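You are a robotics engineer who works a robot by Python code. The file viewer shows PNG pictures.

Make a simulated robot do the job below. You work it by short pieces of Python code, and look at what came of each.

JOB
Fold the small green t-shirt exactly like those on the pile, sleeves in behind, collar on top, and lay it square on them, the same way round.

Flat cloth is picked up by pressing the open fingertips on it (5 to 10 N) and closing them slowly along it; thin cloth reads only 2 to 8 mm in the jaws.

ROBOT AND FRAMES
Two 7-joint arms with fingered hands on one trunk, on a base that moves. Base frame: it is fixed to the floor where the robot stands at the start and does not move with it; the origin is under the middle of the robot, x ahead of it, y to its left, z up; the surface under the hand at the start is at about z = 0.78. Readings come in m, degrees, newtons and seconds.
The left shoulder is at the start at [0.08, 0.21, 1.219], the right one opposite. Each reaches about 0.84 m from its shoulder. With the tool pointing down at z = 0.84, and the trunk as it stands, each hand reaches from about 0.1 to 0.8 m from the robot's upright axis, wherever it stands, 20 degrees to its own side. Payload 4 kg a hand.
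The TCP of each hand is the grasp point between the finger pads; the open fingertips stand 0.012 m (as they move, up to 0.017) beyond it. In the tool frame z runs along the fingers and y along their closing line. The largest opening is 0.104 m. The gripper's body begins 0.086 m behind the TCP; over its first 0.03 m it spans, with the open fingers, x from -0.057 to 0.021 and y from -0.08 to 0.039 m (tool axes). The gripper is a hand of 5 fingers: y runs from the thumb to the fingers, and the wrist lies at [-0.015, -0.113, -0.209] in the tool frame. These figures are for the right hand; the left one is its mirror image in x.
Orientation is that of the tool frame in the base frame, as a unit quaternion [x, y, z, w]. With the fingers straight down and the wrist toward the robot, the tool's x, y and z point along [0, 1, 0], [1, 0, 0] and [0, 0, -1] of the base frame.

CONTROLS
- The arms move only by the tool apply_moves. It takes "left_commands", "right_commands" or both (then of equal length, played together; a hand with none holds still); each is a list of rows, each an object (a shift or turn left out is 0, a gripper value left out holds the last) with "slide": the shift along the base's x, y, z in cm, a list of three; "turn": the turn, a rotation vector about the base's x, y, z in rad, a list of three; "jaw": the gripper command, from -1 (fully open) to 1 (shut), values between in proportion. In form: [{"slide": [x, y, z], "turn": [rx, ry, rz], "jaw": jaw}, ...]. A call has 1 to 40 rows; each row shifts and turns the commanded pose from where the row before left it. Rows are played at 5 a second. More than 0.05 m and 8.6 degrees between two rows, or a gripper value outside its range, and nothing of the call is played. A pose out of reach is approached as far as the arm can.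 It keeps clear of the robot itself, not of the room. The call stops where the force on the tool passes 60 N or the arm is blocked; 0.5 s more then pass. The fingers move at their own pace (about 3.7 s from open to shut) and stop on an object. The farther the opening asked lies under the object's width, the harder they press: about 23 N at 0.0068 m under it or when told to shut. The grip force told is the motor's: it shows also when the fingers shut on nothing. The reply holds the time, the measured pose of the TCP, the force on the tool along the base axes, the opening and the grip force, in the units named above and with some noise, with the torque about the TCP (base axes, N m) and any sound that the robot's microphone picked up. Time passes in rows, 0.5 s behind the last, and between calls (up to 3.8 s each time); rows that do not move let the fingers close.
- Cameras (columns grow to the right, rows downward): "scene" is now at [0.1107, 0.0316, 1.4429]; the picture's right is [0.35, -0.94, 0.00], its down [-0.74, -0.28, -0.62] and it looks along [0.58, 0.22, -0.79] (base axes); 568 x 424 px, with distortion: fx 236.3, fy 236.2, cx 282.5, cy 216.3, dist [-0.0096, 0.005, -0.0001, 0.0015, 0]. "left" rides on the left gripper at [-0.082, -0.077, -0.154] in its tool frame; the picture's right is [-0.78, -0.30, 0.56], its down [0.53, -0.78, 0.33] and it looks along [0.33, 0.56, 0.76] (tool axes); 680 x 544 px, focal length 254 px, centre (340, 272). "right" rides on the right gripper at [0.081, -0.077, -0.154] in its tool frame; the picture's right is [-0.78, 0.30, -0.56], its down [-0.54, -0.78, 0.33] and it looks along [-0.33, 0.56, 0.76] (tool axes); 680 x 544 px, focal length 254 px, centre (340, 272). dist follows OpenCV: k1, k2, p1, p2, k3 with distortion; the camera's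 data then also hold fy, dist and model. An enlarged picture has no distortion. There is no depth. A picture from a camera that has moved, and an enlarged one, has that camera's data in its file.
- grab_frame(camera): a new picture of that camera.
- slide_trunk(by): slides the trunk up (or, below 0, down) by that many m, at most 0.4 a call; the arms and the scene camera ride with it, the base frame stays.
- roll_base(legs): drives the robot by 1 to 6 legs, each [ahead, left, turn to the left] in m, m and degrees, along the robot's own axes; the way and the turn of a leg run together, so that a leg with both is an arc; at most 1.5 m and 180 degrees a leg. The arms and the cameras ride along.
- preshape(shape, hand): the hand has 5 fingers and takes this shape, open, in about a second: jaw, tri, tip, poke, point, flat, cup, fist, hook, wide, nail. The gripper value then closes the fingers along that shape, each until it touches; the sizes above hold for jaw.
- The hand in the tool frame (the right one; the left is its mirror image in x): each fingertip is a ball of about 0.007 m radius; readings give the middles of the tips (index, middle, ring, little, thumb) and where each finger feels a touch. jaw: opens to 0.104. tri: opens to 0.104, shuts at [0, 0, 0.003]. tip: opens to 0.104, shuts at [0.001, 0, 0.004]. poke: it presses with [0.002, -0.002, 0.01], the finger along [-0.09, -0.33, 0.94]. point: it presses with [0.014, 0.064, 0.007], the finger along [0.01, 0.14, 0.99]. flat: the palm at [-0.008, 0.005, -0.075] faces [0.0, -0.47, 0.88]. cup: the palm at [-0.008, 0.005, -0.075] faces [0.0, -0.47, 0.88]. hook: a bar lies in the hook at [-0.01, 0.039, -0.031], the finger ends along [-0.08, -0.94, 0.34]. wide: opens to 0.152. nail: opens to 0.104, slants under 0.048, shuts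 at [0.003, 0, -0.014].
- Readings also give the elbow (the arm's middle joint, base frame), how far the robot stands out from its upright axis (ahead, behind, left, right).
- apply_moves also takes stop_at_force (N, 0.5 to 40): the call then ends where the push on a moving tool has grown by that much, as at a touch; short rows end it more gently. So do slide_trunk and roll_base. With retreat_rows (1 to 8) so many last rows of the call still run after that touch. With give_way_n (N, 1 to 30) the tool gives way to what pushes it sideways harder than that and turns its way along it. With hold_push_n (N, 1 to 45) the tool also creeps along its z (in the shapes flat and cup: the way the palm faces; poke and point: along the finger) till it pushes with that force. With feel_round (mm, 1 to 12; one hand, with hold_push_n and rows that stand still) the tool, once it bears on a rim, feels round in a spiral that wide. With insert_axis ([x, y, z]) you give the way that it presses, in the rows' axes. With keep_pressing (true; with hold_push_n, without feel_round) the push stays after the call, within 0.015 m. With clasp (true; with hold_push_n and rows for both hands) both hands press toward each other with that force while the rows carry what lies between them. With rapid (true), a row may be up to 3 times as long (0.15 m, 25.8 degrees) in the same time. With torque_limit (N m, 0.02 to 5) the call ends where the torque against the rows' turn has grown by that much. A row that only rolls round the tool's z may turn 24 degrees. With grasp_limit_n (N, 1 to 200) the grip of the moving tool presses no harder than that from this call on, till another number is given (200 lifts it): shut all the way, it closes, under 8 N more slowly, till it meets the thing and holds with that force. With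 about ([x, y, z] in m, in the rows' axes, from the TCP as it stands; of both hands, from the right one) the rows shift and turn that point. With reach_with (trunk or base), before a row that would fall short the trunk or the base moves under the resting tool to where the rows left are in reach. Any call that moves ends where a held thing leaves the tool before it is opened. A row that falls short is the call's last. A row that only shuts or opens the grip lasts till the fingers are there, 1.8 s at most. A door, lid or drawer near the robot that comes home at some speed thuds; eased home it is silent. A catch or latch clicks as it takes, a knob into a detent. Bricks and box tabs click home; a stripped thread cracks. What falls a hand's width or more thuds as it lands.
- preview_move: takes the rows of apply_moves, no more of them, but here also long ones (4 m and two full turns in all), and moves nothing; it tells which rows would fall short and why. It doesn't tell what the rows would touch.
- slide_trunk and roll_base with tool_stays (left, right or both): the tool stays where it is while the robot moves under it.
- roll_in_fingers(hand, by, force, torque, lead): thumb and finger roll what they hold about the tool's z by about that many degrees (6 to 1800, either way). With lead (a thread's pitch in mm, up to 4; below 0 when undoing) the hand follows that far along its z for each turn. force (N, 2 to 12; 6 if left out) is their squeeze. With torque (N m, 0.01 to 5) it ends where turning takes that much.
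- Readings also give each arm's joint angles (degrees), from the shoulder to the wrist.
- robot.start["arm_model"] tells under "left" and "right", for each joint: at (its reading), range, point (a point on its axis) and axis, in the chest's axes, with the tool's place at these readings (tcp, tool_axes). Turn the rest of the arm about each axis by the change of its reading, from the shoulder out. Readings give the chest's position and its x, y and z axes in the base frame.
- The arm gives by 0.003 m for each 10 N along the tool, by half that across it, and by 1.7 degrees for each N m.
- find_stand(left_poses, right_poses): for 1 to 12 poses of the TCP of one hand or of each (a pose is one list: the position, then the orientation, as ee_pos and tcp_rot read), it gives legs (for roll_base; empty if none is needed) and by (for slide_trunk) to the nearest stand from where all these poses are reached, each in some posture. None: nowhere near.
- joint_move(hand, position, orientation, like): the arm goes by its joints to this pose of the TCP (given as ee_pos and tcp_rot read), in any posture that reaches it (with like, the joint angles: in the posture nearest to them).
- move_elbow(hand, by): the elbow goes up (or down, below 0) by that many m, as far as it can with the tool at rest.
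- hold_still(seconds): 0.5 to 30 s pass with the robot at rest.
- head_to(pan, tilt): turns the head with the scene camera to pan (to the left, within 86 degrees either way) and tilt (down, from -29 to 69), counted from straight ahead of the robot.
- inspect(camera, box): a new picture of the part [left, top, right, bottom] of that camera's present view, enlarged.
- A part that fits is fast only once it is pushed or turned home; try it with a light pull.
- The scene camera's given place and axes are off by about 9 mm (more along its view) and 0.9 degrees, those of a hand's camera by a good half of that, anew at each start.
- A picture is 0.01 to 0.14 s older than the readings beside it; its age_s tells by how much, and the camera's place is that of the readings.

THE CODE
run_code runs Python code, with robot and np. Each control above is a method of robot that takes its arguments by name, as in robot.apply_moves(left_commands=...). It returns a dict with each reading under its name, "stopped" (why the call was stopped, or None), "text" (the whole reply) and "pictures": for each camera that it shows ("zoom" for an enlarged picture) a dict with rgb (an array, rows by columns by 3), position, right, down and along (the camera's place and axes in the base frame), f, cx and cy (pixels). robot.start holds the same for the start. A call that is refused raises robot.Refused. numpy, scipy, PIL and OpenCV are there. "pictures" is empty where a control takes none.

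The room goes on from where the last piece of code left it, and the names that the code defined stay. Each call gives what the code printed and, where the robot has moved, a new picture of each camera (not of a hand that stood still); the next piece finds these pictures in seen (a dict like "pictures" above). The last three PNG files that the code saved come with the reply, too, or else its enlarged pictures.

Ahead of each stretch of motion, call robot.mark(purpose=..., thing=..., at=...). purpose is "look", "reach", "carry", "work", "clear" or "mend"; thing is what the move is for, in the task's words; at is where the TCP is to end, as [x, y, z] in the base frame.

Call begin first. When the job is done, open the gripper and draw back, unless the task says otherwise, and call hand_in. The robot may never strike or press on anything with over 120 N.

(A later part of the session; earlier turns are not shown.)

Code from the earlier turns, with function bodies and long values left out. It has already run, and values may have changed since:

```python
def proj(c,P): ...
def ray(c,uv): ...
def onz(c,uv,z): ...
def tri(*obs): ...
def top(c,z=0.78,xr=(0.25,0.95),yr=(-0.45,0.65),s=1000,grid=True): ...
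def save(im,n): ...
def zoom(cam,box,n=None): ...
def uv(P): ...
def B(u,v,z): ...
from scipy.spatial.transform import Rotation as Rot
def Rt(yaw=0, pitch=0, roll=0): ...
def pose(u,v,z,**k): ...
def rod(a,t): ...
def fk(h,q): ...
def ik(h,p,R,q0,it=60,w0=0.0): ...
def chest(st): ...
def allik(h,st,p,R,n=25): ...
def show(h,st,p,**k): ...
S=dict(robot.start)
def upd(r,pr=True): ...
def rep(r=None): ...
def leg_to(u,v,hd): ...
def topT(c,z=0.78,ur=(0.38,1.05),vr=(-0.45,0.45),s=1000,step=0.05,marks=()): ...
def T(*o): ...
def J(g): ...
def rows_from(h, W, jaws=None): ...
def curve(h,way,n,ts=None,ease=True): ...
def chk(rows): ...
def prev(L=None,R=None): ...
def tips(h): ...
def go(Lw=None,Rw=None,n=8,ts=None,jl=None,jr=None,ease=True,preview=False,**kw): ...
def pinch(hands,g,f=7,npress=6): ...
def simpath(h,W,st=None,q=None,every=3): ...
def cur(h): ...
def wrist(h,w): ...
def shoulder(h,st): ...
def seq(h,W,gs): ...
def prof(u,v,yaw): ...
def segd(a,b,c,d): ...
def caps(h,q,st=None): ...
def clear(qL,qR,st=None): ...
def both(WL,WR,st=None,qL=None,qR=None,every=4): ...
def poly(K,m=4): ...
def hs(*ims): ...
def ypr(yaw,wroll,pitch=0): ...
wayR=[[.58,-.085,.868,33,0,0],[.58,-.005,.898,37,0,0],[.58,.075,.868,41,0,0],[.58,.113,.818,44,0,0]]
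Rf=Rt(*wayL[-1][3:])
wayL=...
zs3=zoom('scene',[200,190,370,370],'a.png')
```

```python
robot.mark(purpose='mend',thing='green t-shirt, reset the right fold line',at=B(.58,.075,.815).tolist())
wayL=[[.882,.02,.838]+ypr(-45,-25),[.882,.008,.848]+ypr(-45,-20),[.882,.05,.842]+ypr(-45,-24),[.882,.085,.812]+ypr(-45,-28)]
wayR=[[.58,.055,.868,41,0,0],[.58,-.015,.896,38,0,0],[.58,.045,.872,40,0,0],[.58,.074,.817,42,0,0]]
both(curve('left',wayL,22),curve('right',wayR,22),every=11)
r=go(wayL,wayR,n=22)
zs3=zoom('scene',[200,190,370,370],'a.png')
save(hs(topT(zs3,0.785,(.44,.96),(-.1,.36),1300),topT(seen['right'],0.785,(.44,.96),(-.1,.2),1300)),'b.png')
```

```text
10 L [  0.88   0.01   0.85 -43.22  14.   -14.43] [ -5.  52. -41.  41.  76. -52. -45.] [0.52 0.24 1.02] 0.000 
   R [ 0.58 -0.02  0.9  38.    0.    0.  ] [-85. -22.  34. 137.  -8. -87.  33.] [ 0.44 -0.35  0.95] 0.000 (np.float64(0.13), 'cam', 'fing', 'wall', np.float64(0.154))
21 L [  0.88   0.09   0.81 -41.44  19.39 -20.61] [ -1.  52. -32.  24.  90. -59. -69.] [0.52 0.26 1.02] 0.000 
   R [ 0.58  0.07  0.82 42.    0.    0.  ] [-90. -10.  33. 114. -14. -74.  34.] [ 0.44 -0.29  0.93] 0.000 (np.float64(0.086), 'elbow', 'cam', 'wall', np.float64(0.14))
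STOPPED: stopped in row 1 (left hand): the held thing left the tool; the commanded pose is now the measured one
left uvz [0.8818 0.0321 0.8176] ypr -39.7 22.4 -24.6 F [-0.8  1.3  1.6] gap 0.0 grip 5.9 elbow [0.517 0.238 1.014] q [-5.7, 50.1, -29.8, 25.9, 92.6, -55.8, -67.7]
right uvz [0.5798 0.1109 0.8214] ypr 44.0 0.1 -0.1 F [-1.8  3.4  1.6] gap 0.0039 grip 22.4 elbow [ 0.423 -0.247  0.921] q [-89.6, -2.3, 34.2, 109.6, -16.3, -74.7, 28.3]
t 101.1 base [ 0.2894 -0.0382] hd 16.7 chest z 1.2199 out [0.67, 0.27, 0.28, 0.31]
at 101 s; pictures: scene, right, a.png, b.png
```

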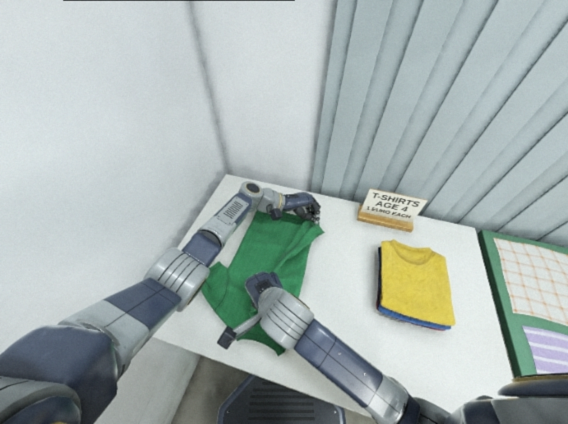

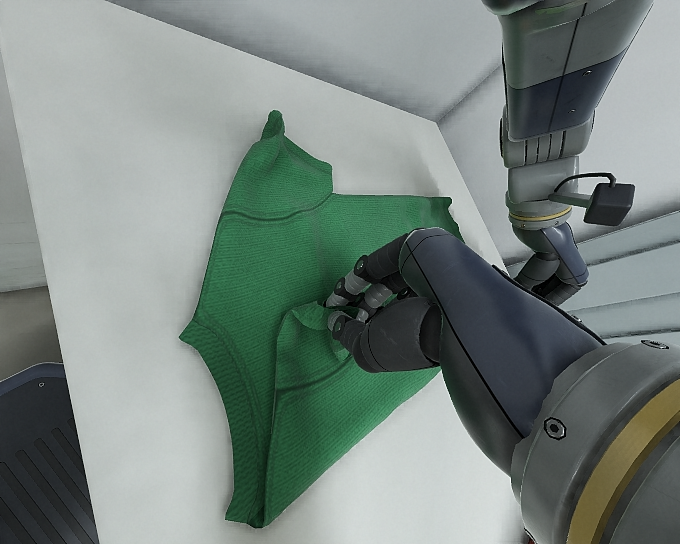

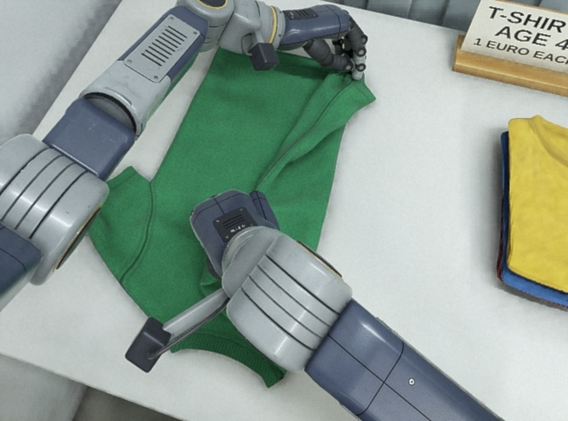

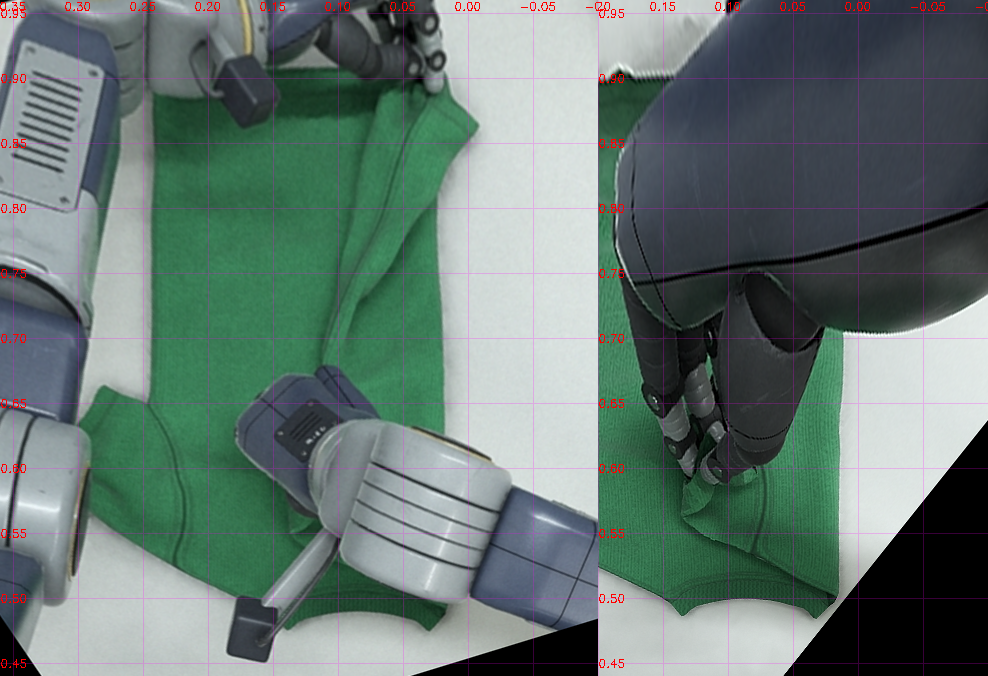

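```python
fl=robot.grab_frame(camera='left')['pictures']['left']
za=zoom('left',[290,260,560,475],'a.png')
zb=zoom('scene',[275,205,335,280],'b.png')
save(topT(fl,0.79,(.74,.94),(-.05,.15),3000,0.02),'c.png')
```

```text
at 101 s; pictures: a.png, b.png, c.png
```

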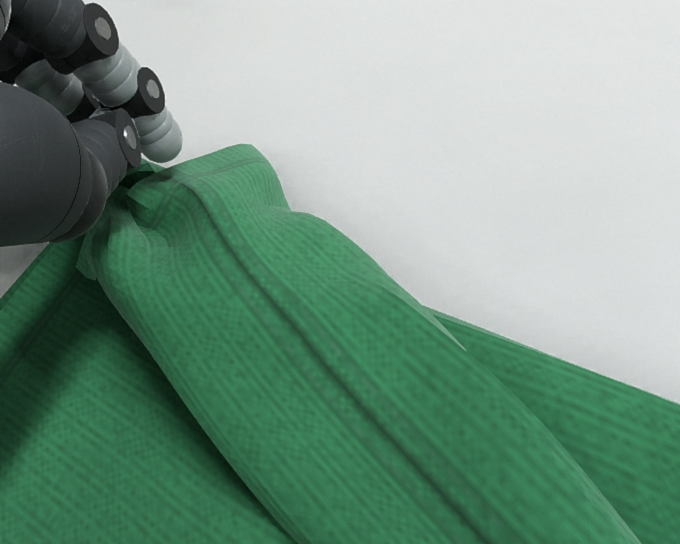

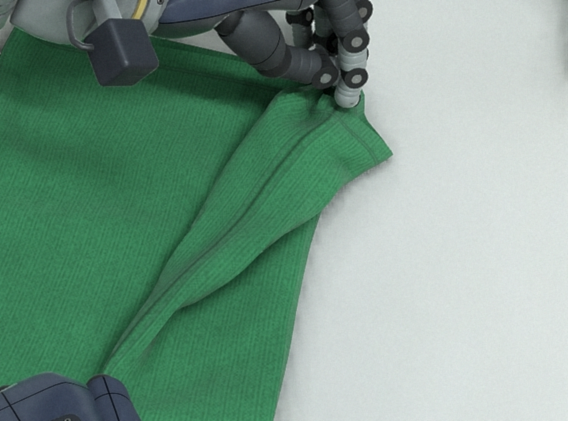

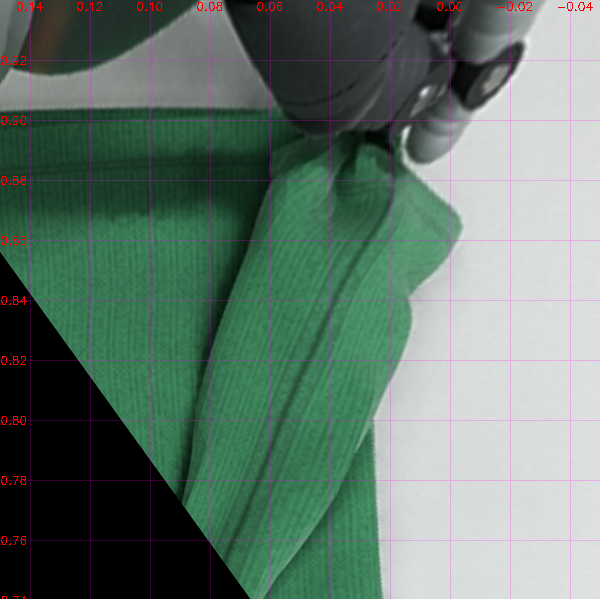

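```python
robot.mark(purpose='mend',thing='green t-shirt, take the slipped hem corner anew',at=B(.863,.004,.795).tolist())
wayL=[[.876,.022,.832]+ypr(-35,-18),[.864,.004,.83,-15,0,0]]
wayR=[[.58,.055,.868,41,0,0],[.58,-.025,.893,36,0,0]]
both(curve('left',wayL,12),curve('right',wayR,12),every=6)
r=go(wayL,wayR,n=12,jl=J(.038))
zs3=zoom('scene',[230,190,370,370],'a.png')
za=zoom('left',[290,250,520,434],'b.png')
save(topT(seen['left'],0.787,(.74,.94),(-.07,.13),3000,0.02,tips('left')),'c.png')
```

```text
5 L [  0.88   0.02   0.83 -33.66  10.21 -14.9 ] [ -1.  48. -45.  48.  66. -48. -28.] [0.51 0.26 1.01] 0.000 
   R [ 0.58  0.06  0.87 41.    0.    0.  ] [-88.  -9.  35. 124. -14. -84.  29.] [ 0.43 -0.28  0.93] 0.000 (np.float64(0.094), 'upper', 'cam', 'wall', np.float64(0.144))
11 L [  0.86   0.     0.83 -15.     0.     0.  ] [ -9.  50. -55.  58.  24. -57.  25.] [0.52 0.23 1.02] 0.000 
   R [ 0.58 -0.02  0.89 36.    0.    0.  ] [-84. -25.  33. 138.  -9. -86.  36.] [ 0.44 -0.36  0.96] 0.000 (np.float64(0.091), 'wrist', 'fing', 'wall', np.float64(0.17))
left uvz [0.8635 0.0033 0.8301] ypr -15.0 -0.2 0.1 F [-1.9  0.8  2.8] gap 0.0367 grip 0.0 elbow [0.52  0.229 1.015] q [-9.7, 49.1, -52.8, 57.7, 22.9, -57.8, 23.9]
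right uvz [ 0.5801 -0.0254  0.8931] ypr 36.2 -0.3 0.1 F [-0.3  1.2 -1.4] gap 0.0035 grip 23.2 elbow [ 0.441 -0.361  0.957] q [-83.2, -25.7, 32.4, 138.3, -8.1, -86.1, 36.1]
t 104.1 base [ 0.2894 -0.0382] hd 16.7 chest z 1.22 out [0.63, 0.27, 0.28, 0.43]
at 105 s; pictures: scene, right, left, a.png, b.png, c.png
```

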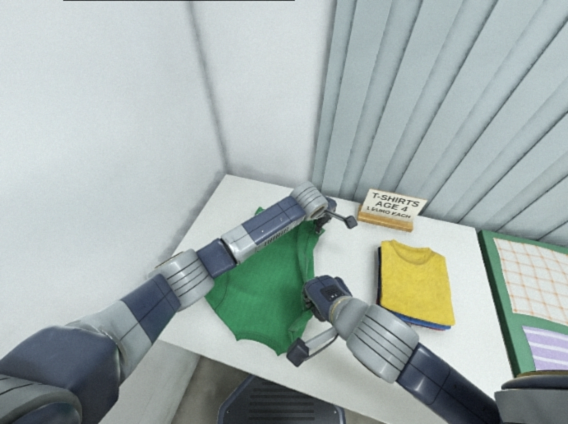

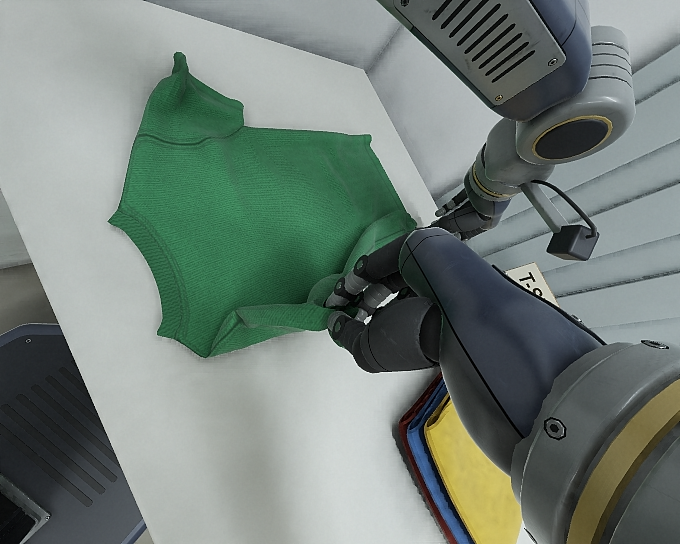

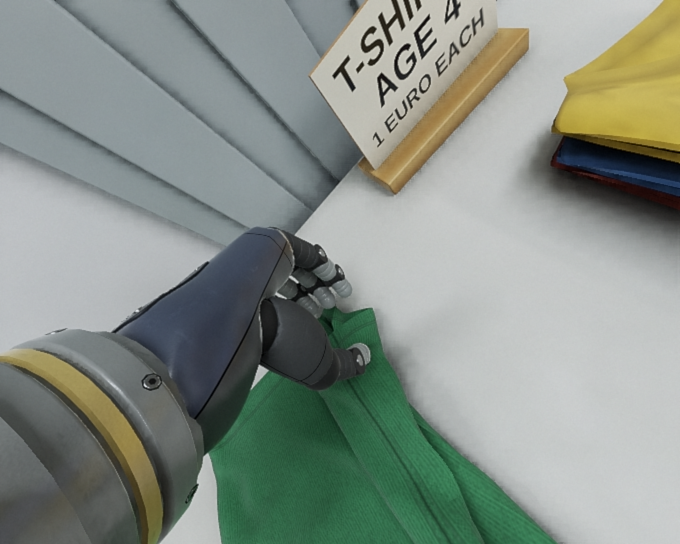

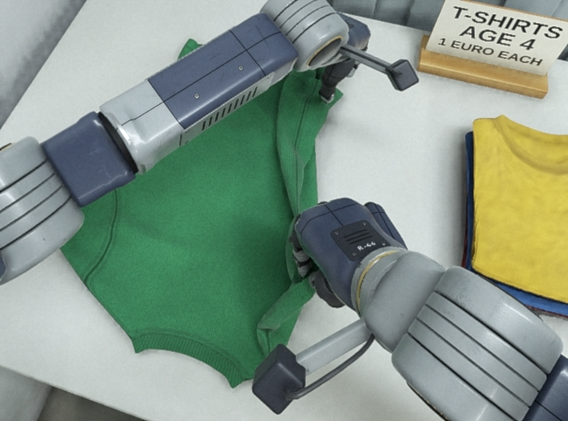

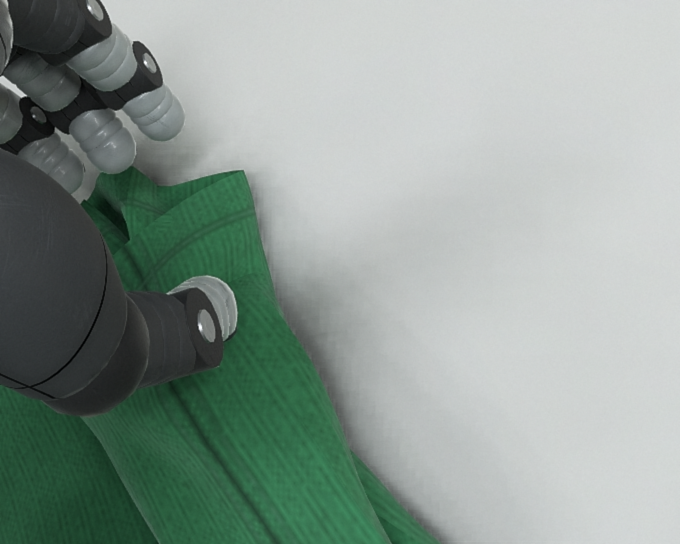

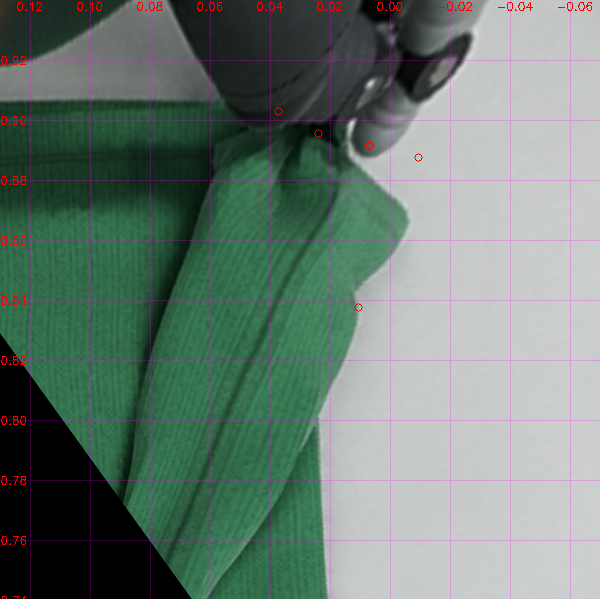

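```python
save(hs(topT(seen['left'],0.787,(.74,.94),(-.07,.13),3000,0.02,tips('left')),topT(seen['left'],0.795,(.74,.94),(-.07,.13),3000,0.02,tips('left'))),'c.png')
print(T((za,(243,171)),(zs3,(342,95))))
```

```text
(array([ 0.8805, -0.0094,  0.7724]), array([0.0009, 0.0009]))
at 105 s; pictures: c.png
```

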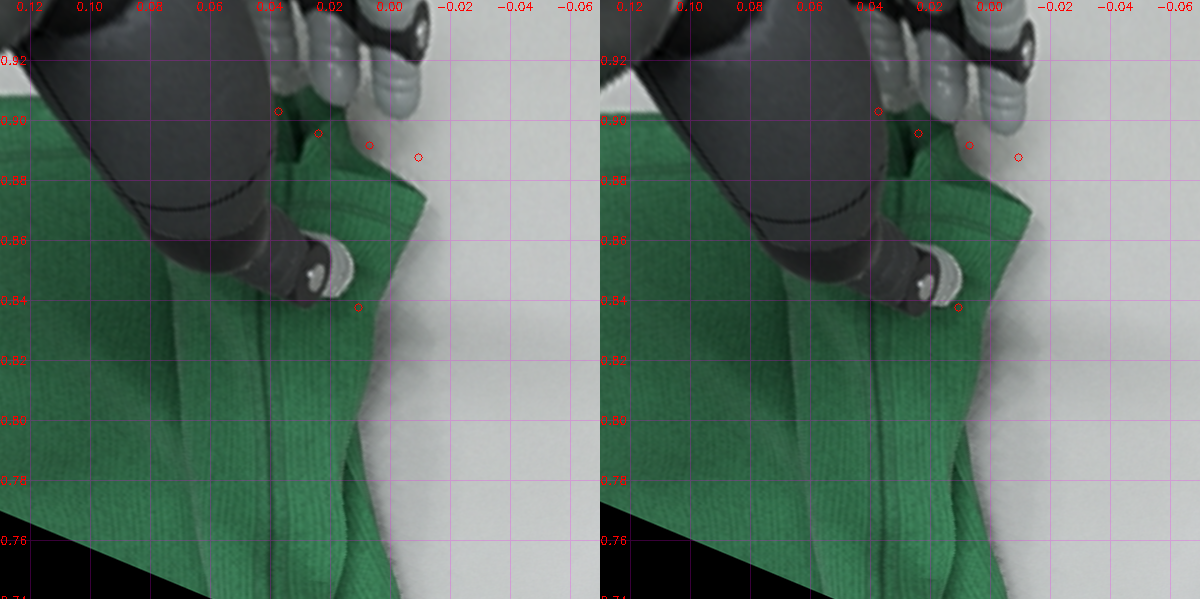

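```python
robot.mark(purpose='mend',thing='green t-shirt, take the side seam at the hem',at=B(.856,.035,.795).tolist())
wayL=[[.857,.030,.822,-62,0,0],[.856,.035,.802,-70,0,0]]
simpath('left',curve('left',wayL,12,[0,.72,1]),every=6)
W=curve('left',wayL,12,[0,.72,1]); print(chk(rows_from('left',W)))
r=go(wayL,None,n=12,ts=[0,.72,1],jl=J(.043))
r=pinch(('left',),0.043,f=4,npress=4)
za=zoom('left',[280,230,480,390],'a.png')
zs3=zoom('scene',[260,190,350,280],'b.png')
```

```text
left [  0.858   0.024   0.826 -51.814  -0.027   0.008] q [ -4.  53. -52.  48.  60. -56. -36.] elb [0.53 0.25 1.03] wr [0.8  0.12 1.04] e 0.0000
left [  0.856   0.035   0.802 -70.      0.      0.   ] q [ -9.  57. -48.  31.  74. -62. -67.] elb [0.55 0.23 1.05] wr [0.83 0.15 1.01] e 0.0001
(np.float64(0.65), np.float64(7.3))
left uvz [0.856  0.0353 0.8023] ypr -70.0 0.3 -0.2 F [-1.4  0.9  3.7] gap 0.0402 grip 0.1 elbow [0.544 0.236 1.046] q [-8.6, 57.0, -47.1, 31.7, 73.1, -62.1, -66.8]
right uvz [ 0.5802 -0.0254  0.8932] ypr 36.2 -0.3 0.0 F [-0.2  1.2 -1.7] gap 0.0035 grip 23.2 elbow [ 0.442 -0.361  0.957] q [-83.3, -25.7, 32.4, 138.3, -8.2, -86.2, 36.1]
t 107.4 base [ 0.2894 -0.0382] hd 16.7 chest z 1.2201 out [0.63, 0.27, 0.28, 0.43]
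left uvz [0.8565 0.0353 0.8   ] ypr -70.0 0.3 -0.2 F [-2.   2.   2.8] gap 0.0055 grip 22.6 elbow [0.544 0.234 1.046] q [-8.9, 57.1, -46.9, 31.0, 73.1, -61.8, -67.3]
right uvz [ 0.5802 -0.0254  0.8932] ypr 36.2 -0.3 0.0 F [-0.5  1.  -1.7] gap 0.0035 grip 23.0 elbow [ 0.442 -0.361  0.957] q [-83.3, -25.7, 32.4, 138.3, -8.2, -86.2, 36.1]
t 111.4 base [ 0.2894 -0.0382] hd 16.7 chest z 1.2201 out [0.63, 0.27, 0.28, 0.43]
at 112 s; pictures: scene, left, a.png, b.png
```

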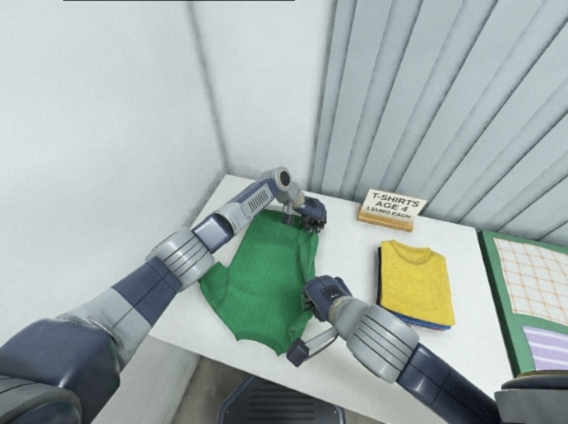

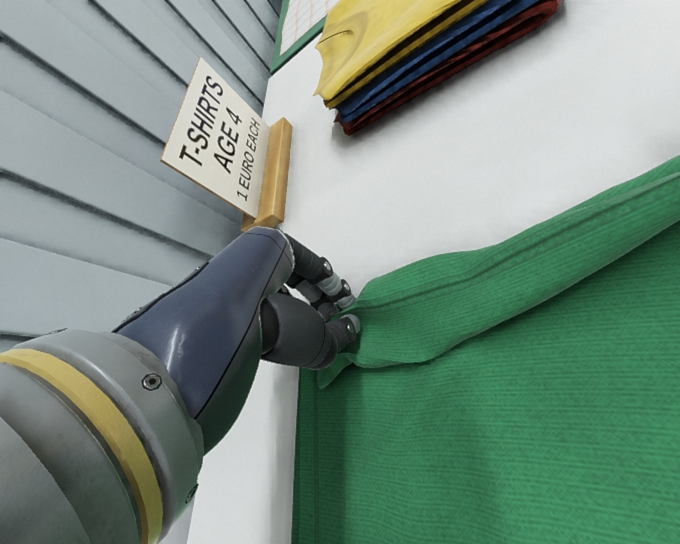

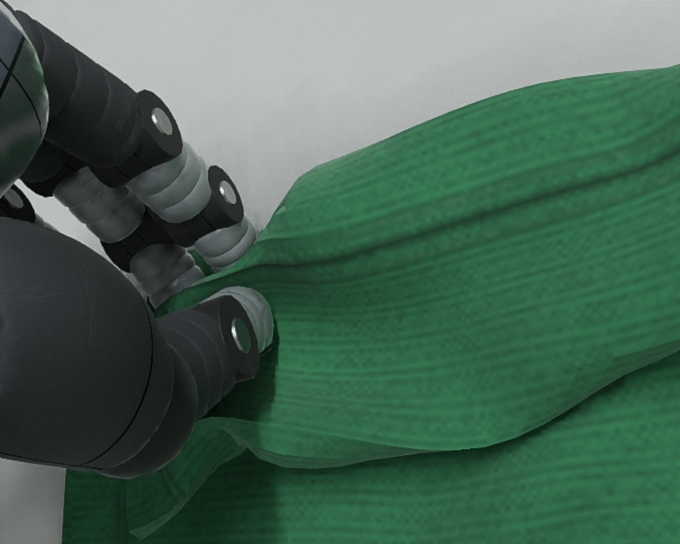

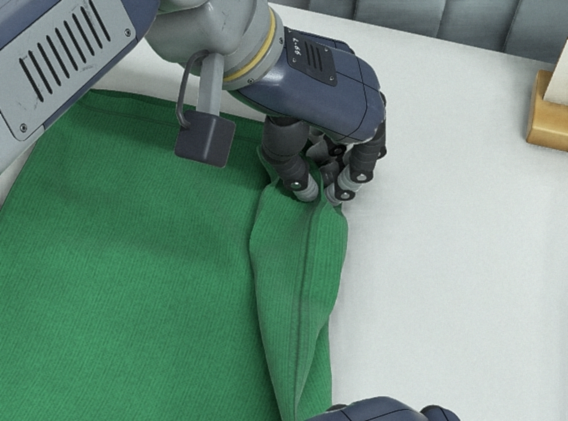

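```python
robot.mark(purpose='work',thing='green t-shirt, fold the right side in',at=B(.58,.074,.815).tolist())
wayL=[[.864,.015,.835,-68,0,0],[.872,-.008,.858,-65,3,0],[.872,.035,.845,-60,15,0],[.872,.060,.807,-58,25,0]]
wayR=[[.58,-.027,.895,36,0,0],[.58,-.02,.897,37,0,0],[.58,.04,.875,40,0,0],[.58,.074,.817,42,0,0]]
both(curve('left',wayL,18),curve('right',wayR,18),every=9)
r=go(wayL,wayR,n=18)
zs3=zoom('scene',[200,190,370,370],'a.png')
save(hs(topT(zs3,0.785,(.44,.96),(-.1,.36),1300),topT(r['pictures']['right'],0.785,(.44,.96),(-.1,.2),1300)),'b.png')
```

```text
8 L [  0.87  -0.01   0.86 -65.     3.     0.  ] [-11.  60. -47.  37.  71. -61. -54.] [0.55 0.23 1.06] 0.000 
   R [ 0.58 -0.02  0.9  37.    0.    0.  ] [-84. -23.  34. 138.  -8. -88.  34.] [ 0.44 -0.35  0.95] 0.000 (np.float64(0.118), 'cam', 'fing', 'wall', np.float64(0.175))
17 L [  0.87   0.06   0.81 -58.    25.     0.  ] [  1.  44. -35.  39.  88. -53. -84.] [0.49 0.26 0.99] 0.000 
   R [ 0.58  0.07  0.82 42.    0.    0.  ] [-90. -10.  33. 114. -14. -74.  34.] [ 0.44 -0.29  0.93] 0.000 (np.float64(0.073), 'elbow', 'cam', 'wall', np.float64(0.141))
left uvz [0.8714 0.0596 0.8073] ypr -58.2 24.6 0.3 F [-1.9  2.8  3. ] gap 0.0031 grip 23.0 elbow [0.484 0.255 0.99 ] q [0.8, 43.1, -33.4, 40.4, 85.2, -53.6, -82.8]
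right uvz [0.5795 0.0746 0.8165] ypr 41.8 0.0 -0.1 F [-0.5  0.9 -0.9] gap 0.0035 grip 23.2 elbow [ 0.434 -0.289  0.928] q [-86.7, -10.5, 29.9, 114.4, -15.1, -74.1, 33.9]
t 116.6 base [ 0.2894 -0.0382] hd 16.7 chest z 1.2201 out [0.64, 0.27, 0.29, 0.35]
Traceback (most recent call last):
  File "code60", line 8, in <module>
    save(hs(topT(zs3,0.785,(.44,.96),(-.1,.36),1300),topT(r['pictures']['right'],0.785,(.44,.96),(-.1,.2),1300)),'b.png')
                                                          ~~~~~~~~~~~~~^^^^^^^^^
KeyError: 'right'
at 117 s; pictures: scene, right, left, a.png
```

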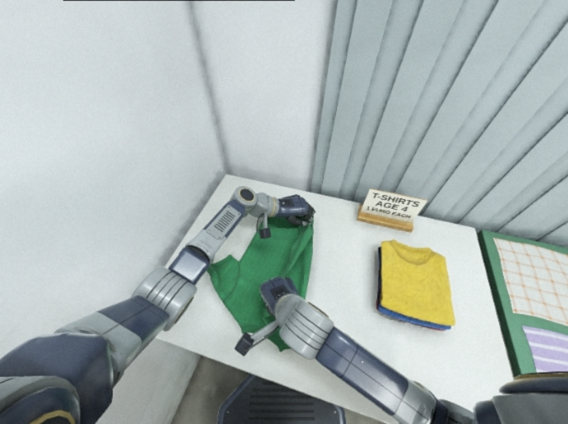

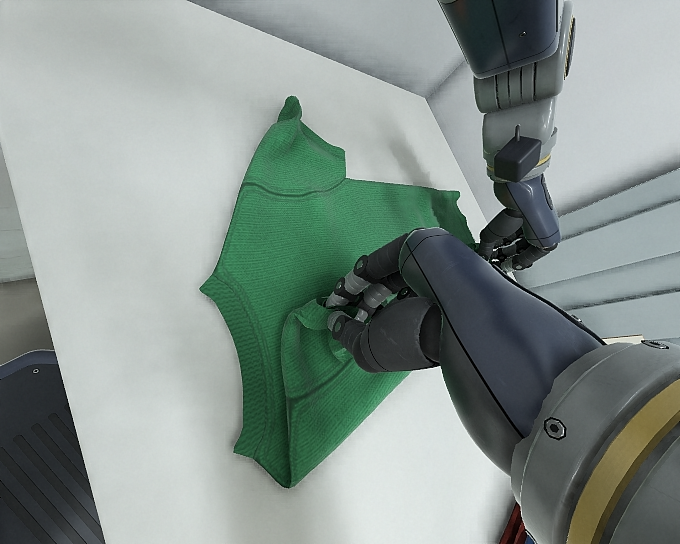

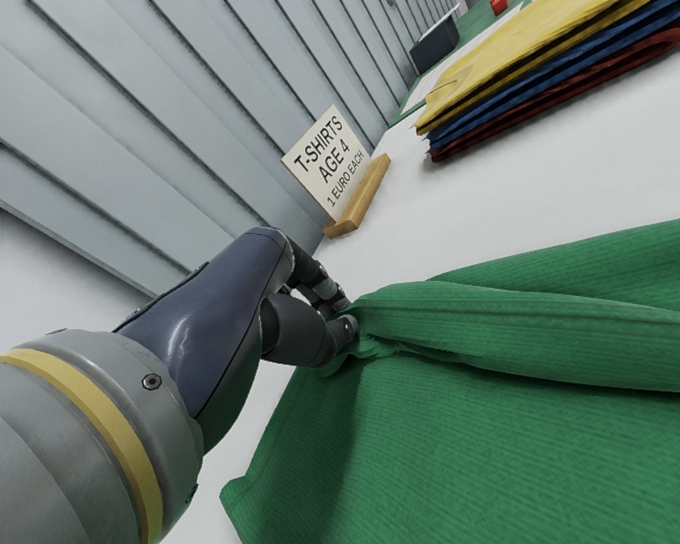

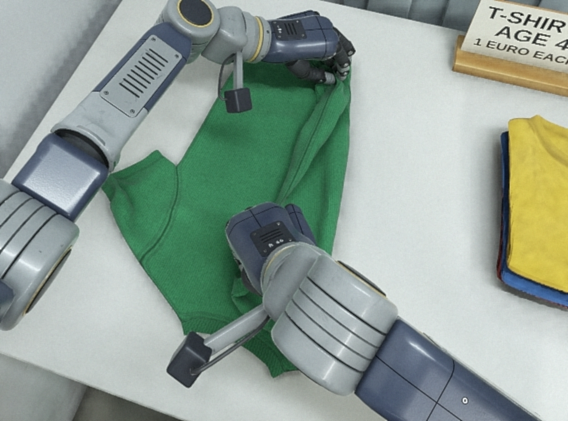

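```python
save(hs(topT(zs3,0.785,(.44,.96),(-.1,.36),1300),topT(seen['right'],0.785,(.44,.96),(-.1,.36),1300)),'b.png')
zb=zoom('scene',[260,195,340,300],'a.png')
```

```text
at 117 s; pictures: b.png, a.png
```

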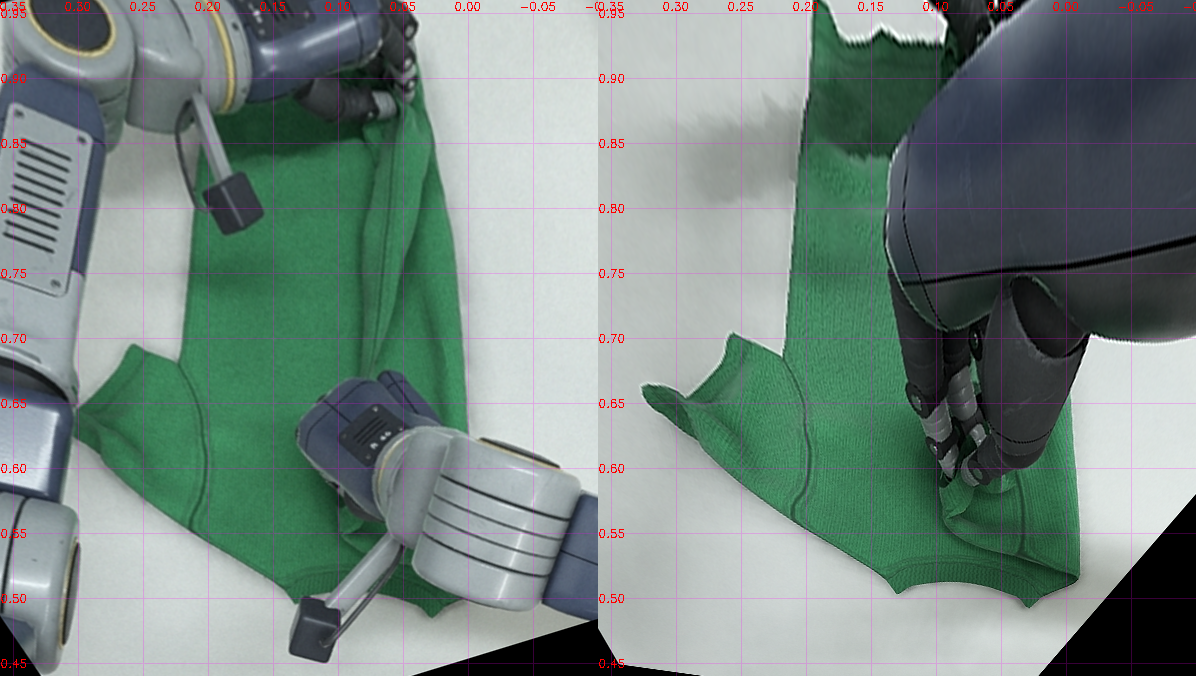

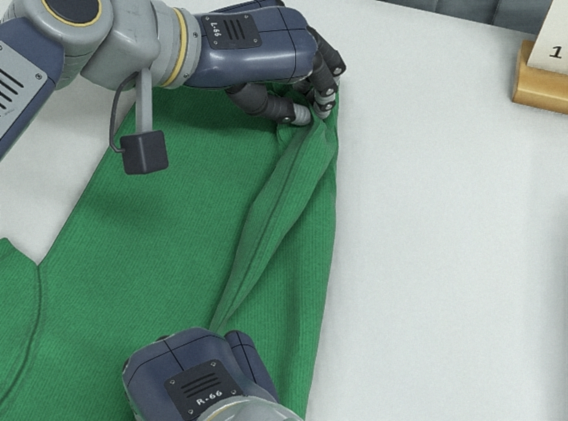

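```python
robot.mark(purpose='mend',thing='green t-shirt, open the bunched right side again',at=B(.878,-.058,.80).tolist())
wayL=[[.873,.04,.83,-56,16,0],[.875,-.005,.84,-53,6,0],[.877,-.04,.825,-51,0,0],[.878,-.06,.803,-50,0,0]]
wayR=[[.582,.04,.868,40,0,0],[.585,-.025,.893,36,0,0],[.587,-.10,.86,32,0,0],[.588,-.137,.806,30,0,0]]
both(curve('left',wayL,18),curve('right',wayR,18),every=9)
r=go(wayL,wayR,n=18)
zs3=zoom('scene',[200,190,380,370],'a.png')
save(topT(zs3,0.785,(.44,.98),(-.2,.36),1300),'b.png')
```

```text
8 L [  0.88  -0.     0.84 -53.     6.     0.  ] [ -8.  53. -46.  45.  62. -53. -41.] [0.53 0.23 1.03] 0.000 
   R [ 0.58 -0.02  0.89 36.    0.    0.  ] [-81. -24.  32. 137.  -8. -86.  34.] [ 0.43 -0.36  0.95] 0.000 (np.float64(0.1), 'cam', 'fing', 'wall', np.float64(0.166))
17 L [  0.88  -0.06   0.8  -50.     0.     0.  ] [-22.  59. -47.  28.  59. -47. -34.] [0.55 0.18 1.05] 0.000 
   R [ 0.59 -0.14  0.81 30.    0.    0.  ] [-64. -58.  20. 130. -11. -47.  50.] [ 0.38 -0.48  1.07] 0.000 (np.float64(0.139), 'cam', 'fing', 'wall', np.float64(0.225))
left uvz [ 0.8785 -0.0599  0.8033] ypr -49.8 0.1 -0.1 F [-0.1  1.1  3.2] gap 0.0027 grip 23.0 elbow [0.553 0.181 1.051] q [-21.4, 58.3, -48.0, 29.5, 59.3, -46.6, -32.7]
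right uvz [ 0.5884 -0.1378  0.8064] ypr 30.2 0.1 0.2 F [0.4 0.3 0.7] gap 0.0035 grip 22.7 elbow [ 0.384 -0.479  1.081] q [-65.3, -58.7, 20.2, 130.3, -11.4, -46.4, 51.4]
t 121.9 base [ 0.2894 -0.0382] hd 16.7 chest z 1.2201 out [0.62, 0.27, 0.29, 0.52]
at 122 s; pictures: scene, right, left, a.png, b.png
```

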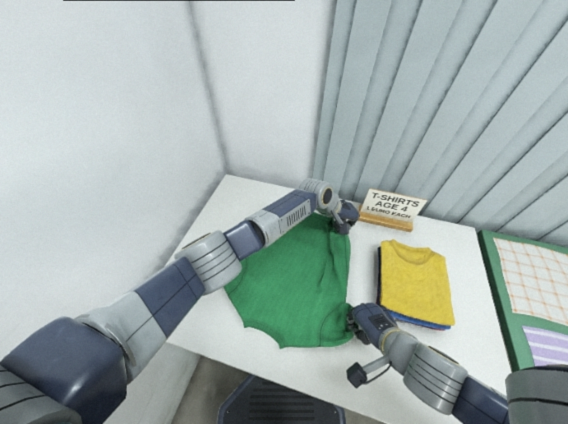

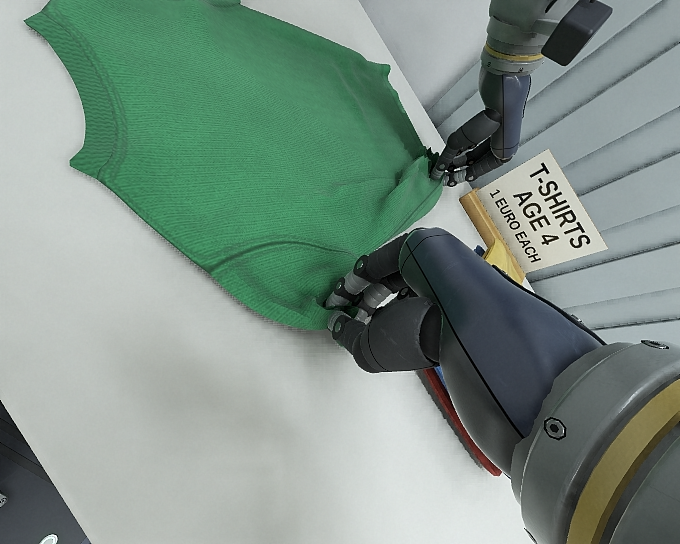

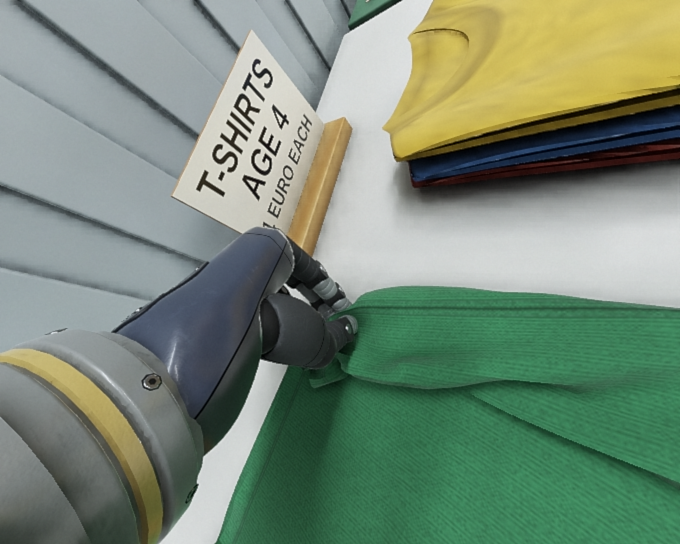

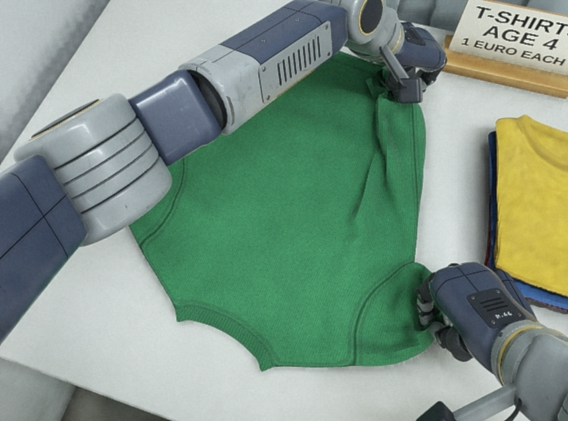

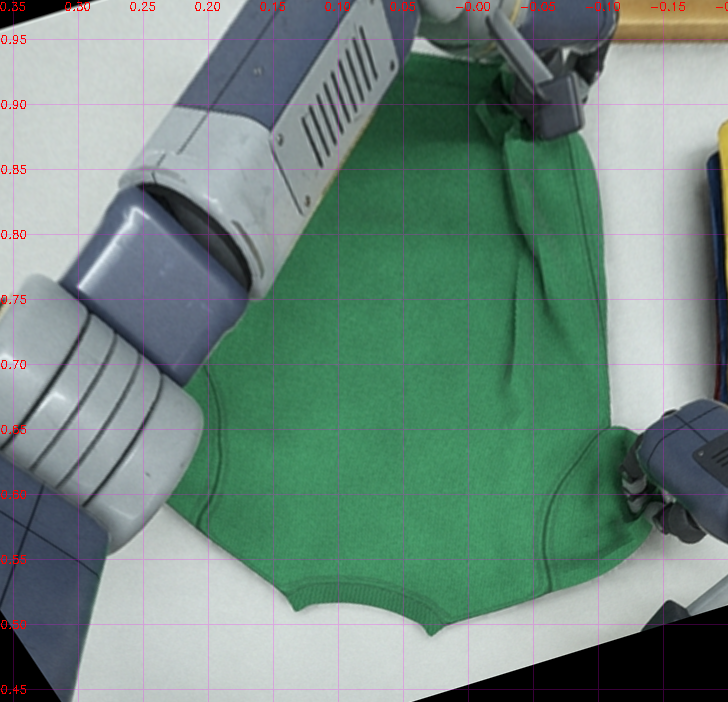

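```python
robot.mark(purpose='mend',thing='green t-shirt, spread the hem',at=B(.88,.15,.83).tolist())
wayL=[[.878,-.06,.803,-50,0,0],[.877,-.055,.808,-50,0,0],[.873,-.035,.85,-46,0,0],[.868,.08,.865,-30,0,0],[.87,.17,.85,-20,0,0]]
wayR=[[.588,-.139,.805,30,0,0],[.589,-.142,.812,30,0,0],[.595,-.142,.86,30,0,0],[.70,-.12,.885,30,0,0],[.83,-.085,.865,30,0,0]]
ts=[0,.1,.2,.4,.7,1]
both(curve('left',wayL,24,ts,False),curve('right',wayR,24,ts,False),every=4)
```

```text
3 L [  0.88  -0.06   0.81 -50.     0.     0.  ] [-21.  58. -48.  30.  60. -47. -33.] [0.55 0.18 1.05] 0.000 
   R [ 0.59 -0.14  0.81 30.    0.    0.  ] [-66. -59.  21. 131. -11. -47.  51.] [ 0.39 -0.48  1.08] 0.000 (np.float64(0.141), 'cam', 'fing', 'wall', np.float64(0.221))
7 L [  0.87  -0.04   0.84 -47.87   0.     0.  ] [-16.  58. -50.  40.  55. -52. -25.] [0.55 0.2  1.05] 0.000 
   R [ 0.59 -0.14  0.85 30.    0.    0.  ] [-68. -62.  26. 137.  -5. -52.  49.] [ 0.39 -0.49  1.09] 0.000 (np.float64(0.14), 'cam', 'fing', 'wall', np.float64(0.198))
11 L [  0.87  -0.01   0.86 -41.51   0.     0.  ] [ -8.  55. -51.  51.  49. -56. -16.] [0.54 0.23 1.04] 0.000 
   R [ 0.62 -0.14  0.87 30.    0.    0.  ] [-75. -61.  38. 140.   7. -57.  47.] [ 0.42 -0.49  1.09] 0.000 (np.float64(0.132), 'cam', 'fing', 'wall', np.float64(0.167))
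15 L [  0.87   0.07   0.86 -31.54   0.     0.  ] [  2.  52. -52.  60.  43. -60.  -9.] [0.51 0.27 1.02] 0.000 
   R [ 0.69 -0.12  0.88 30.    0.    0.  ] [-91. -58.  61. 131.  24. -63.  42.] [ 0.49 -0.47  1.07] 0.000 (np.float64(0.127), 'cam', 'fing', 'wall', np.float64(0.128))
19 L [  0.87   0.12   0.86 -24.91   0.     0.  ] [  9.  49. -51.  63.  41. -61.  -7.] [0.5  0.29 1.02] 0.000 
   R [ 0.75 -0.11  0.88 30.    0.    0.  ] [-104.  -58.   74.  118.   33.  -62.   38.] [ 0.54 -0.45  1.06] 0.000 (np.float64(0.14), 'cam', 'cam', 'wall', np.float64(0.108))
23 L [  0.87   0.17   0.85 -20.     0.     0.  ] [ 13.  48. -50.  62.  40. -59.  -8.] [0.48 0.3  1.01] 0.000 
   R [ 0.83 -0.08  0.86 30.    0.    0.  ] [-107.  -43.   87.  103.   34.  -67.   20.] [ 0.53 -0.4   1.  ] 0.065 (np.float64(0.153), 'cam', 'cam', 'wall', np.float64(0.096))
at 122 s; pictures: none, as the robot has not moved
```

```python
go(wayL,wayR,n=24,ts=ts,ease=False,preview=True)
za=zoom('left',[285,260,485,420],'a.png')
```

```text
L (np.float64(1.92), np.float64(2.6))
R (np.float64(2.11), np.float64(0.2))
every row is in reach
at 127 s; pictures: scene, a.png
```

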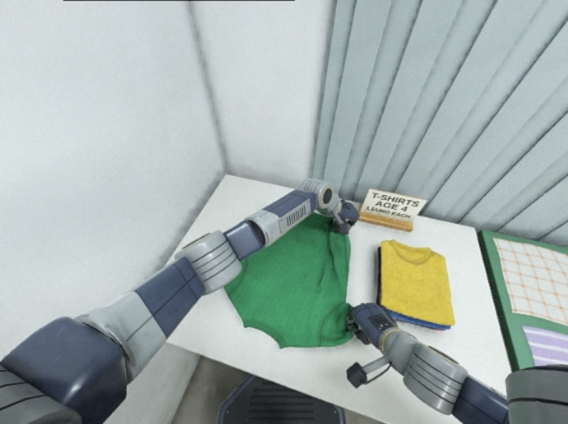

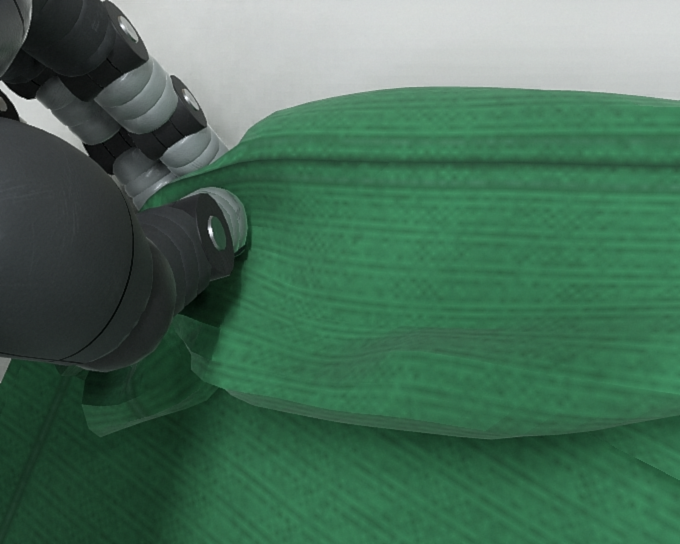

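```python
r=go(wayL,wayR,n=24,ts=ts,ease=False,jl=J(.032),jr=J(.032))
zs3=zoom('scene',[200,180,380,360],'a.png')
save(topT(zs3,0.785,(.44,.98),(-.2,.36),1300),'b.png')
zb=zoom('right',[200,170,400,370],'c.png')
```

```text
left uvz [0.8697 0.1696 0.8501] ypr -20.3 0.2 0.0 F [0.2 1.6 3.7] gap 0.0339 grip 0.1 elbow [0.482 0.307 1.01 ] q [13.3, 48.0, -51.3, 63.3, 39.8, -59.6, -6.9]
right uvz [ 0.8303 -0.0842  0.8649] ypr 29.8 0.2 -0.3 F [0.1 0.1 0. ] gap 0.0328 grip 0.1 elbow [ 0.473 -0.159  0.929] q [-25.1, 17.2, 36.6, 101.9, 5.2, -81.6, -25.5]
t 138.6 base [ 0.2894 -0.0382] hd 16.7 chest z 1.22 out [0.68, 0.27, 0.35, 0.3]
at 139 s; pictures: scene, right, left, a.png, b.png, c.png
```

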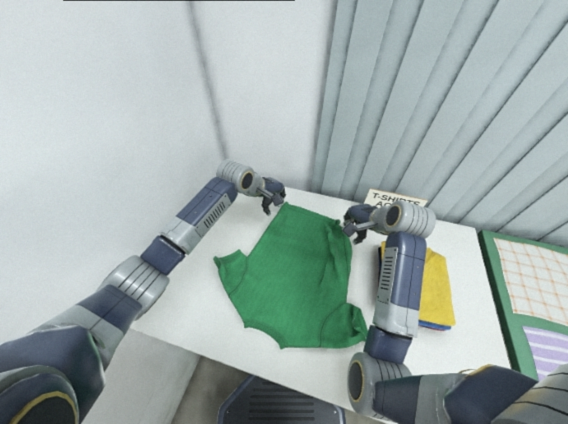

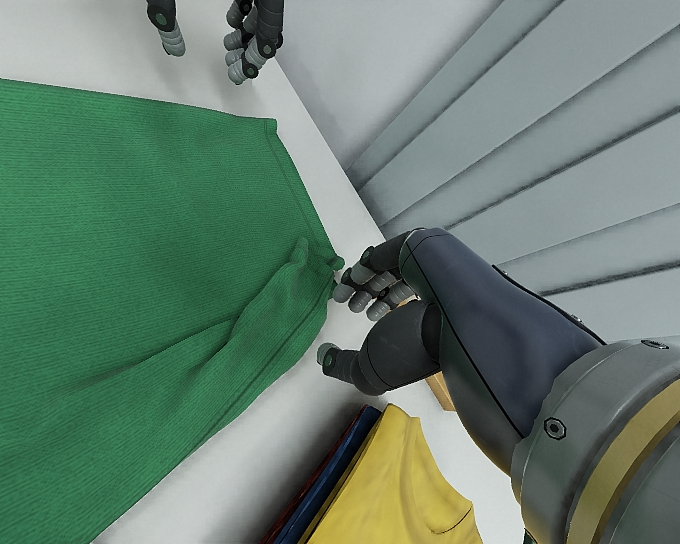

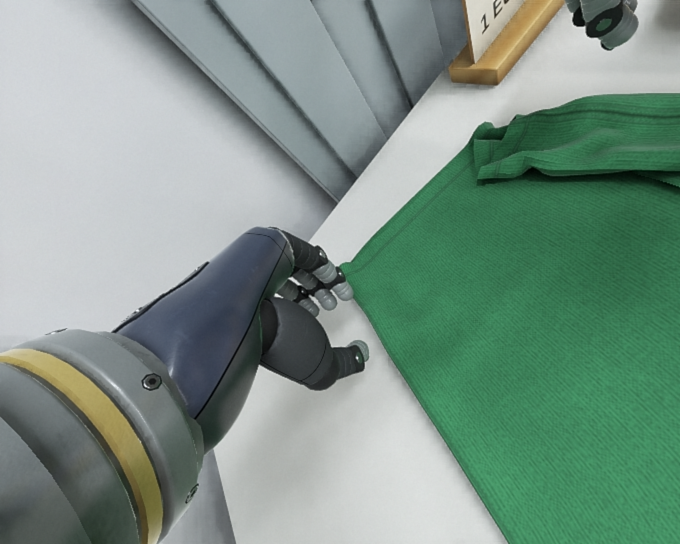

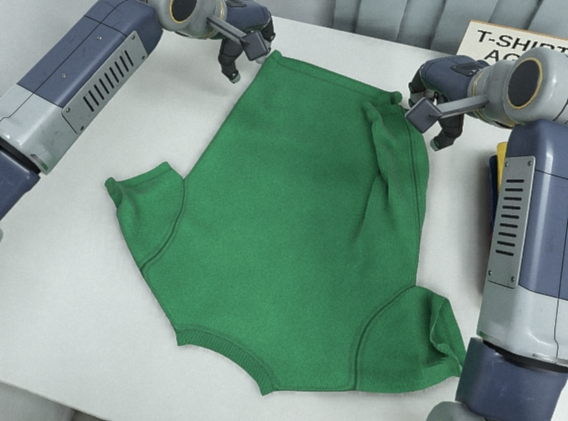

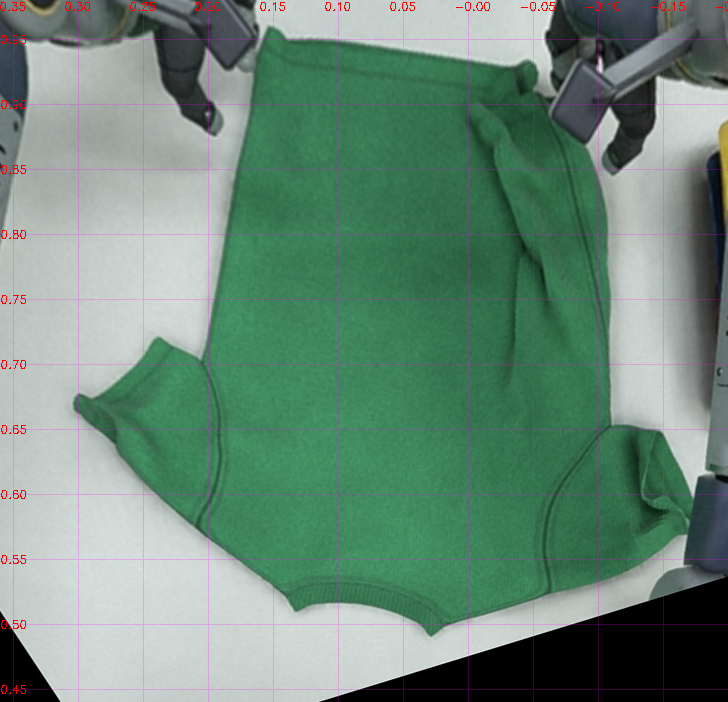

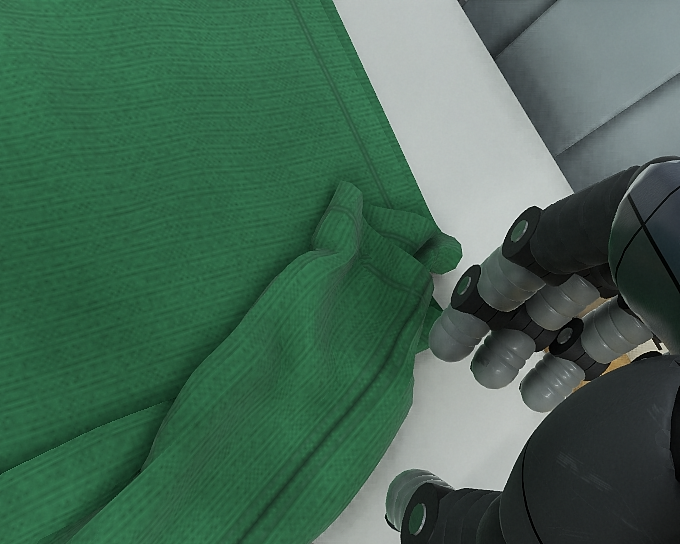

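```python
za=zoom('left',[455,75,655,215],'a.png')
zb=zoom('right',[265,225,365,365],'b.png')
save(hs(topT(seen['right'],0.787,(.76,.96),(-.14,.06),2500,0.02),topT(seen['left'],0.787,(.76,.96),(-.14,.06),2500,0.02)),'c.png')
```

```text
at 139 s; pictures: a.png, b.png, c.png
```

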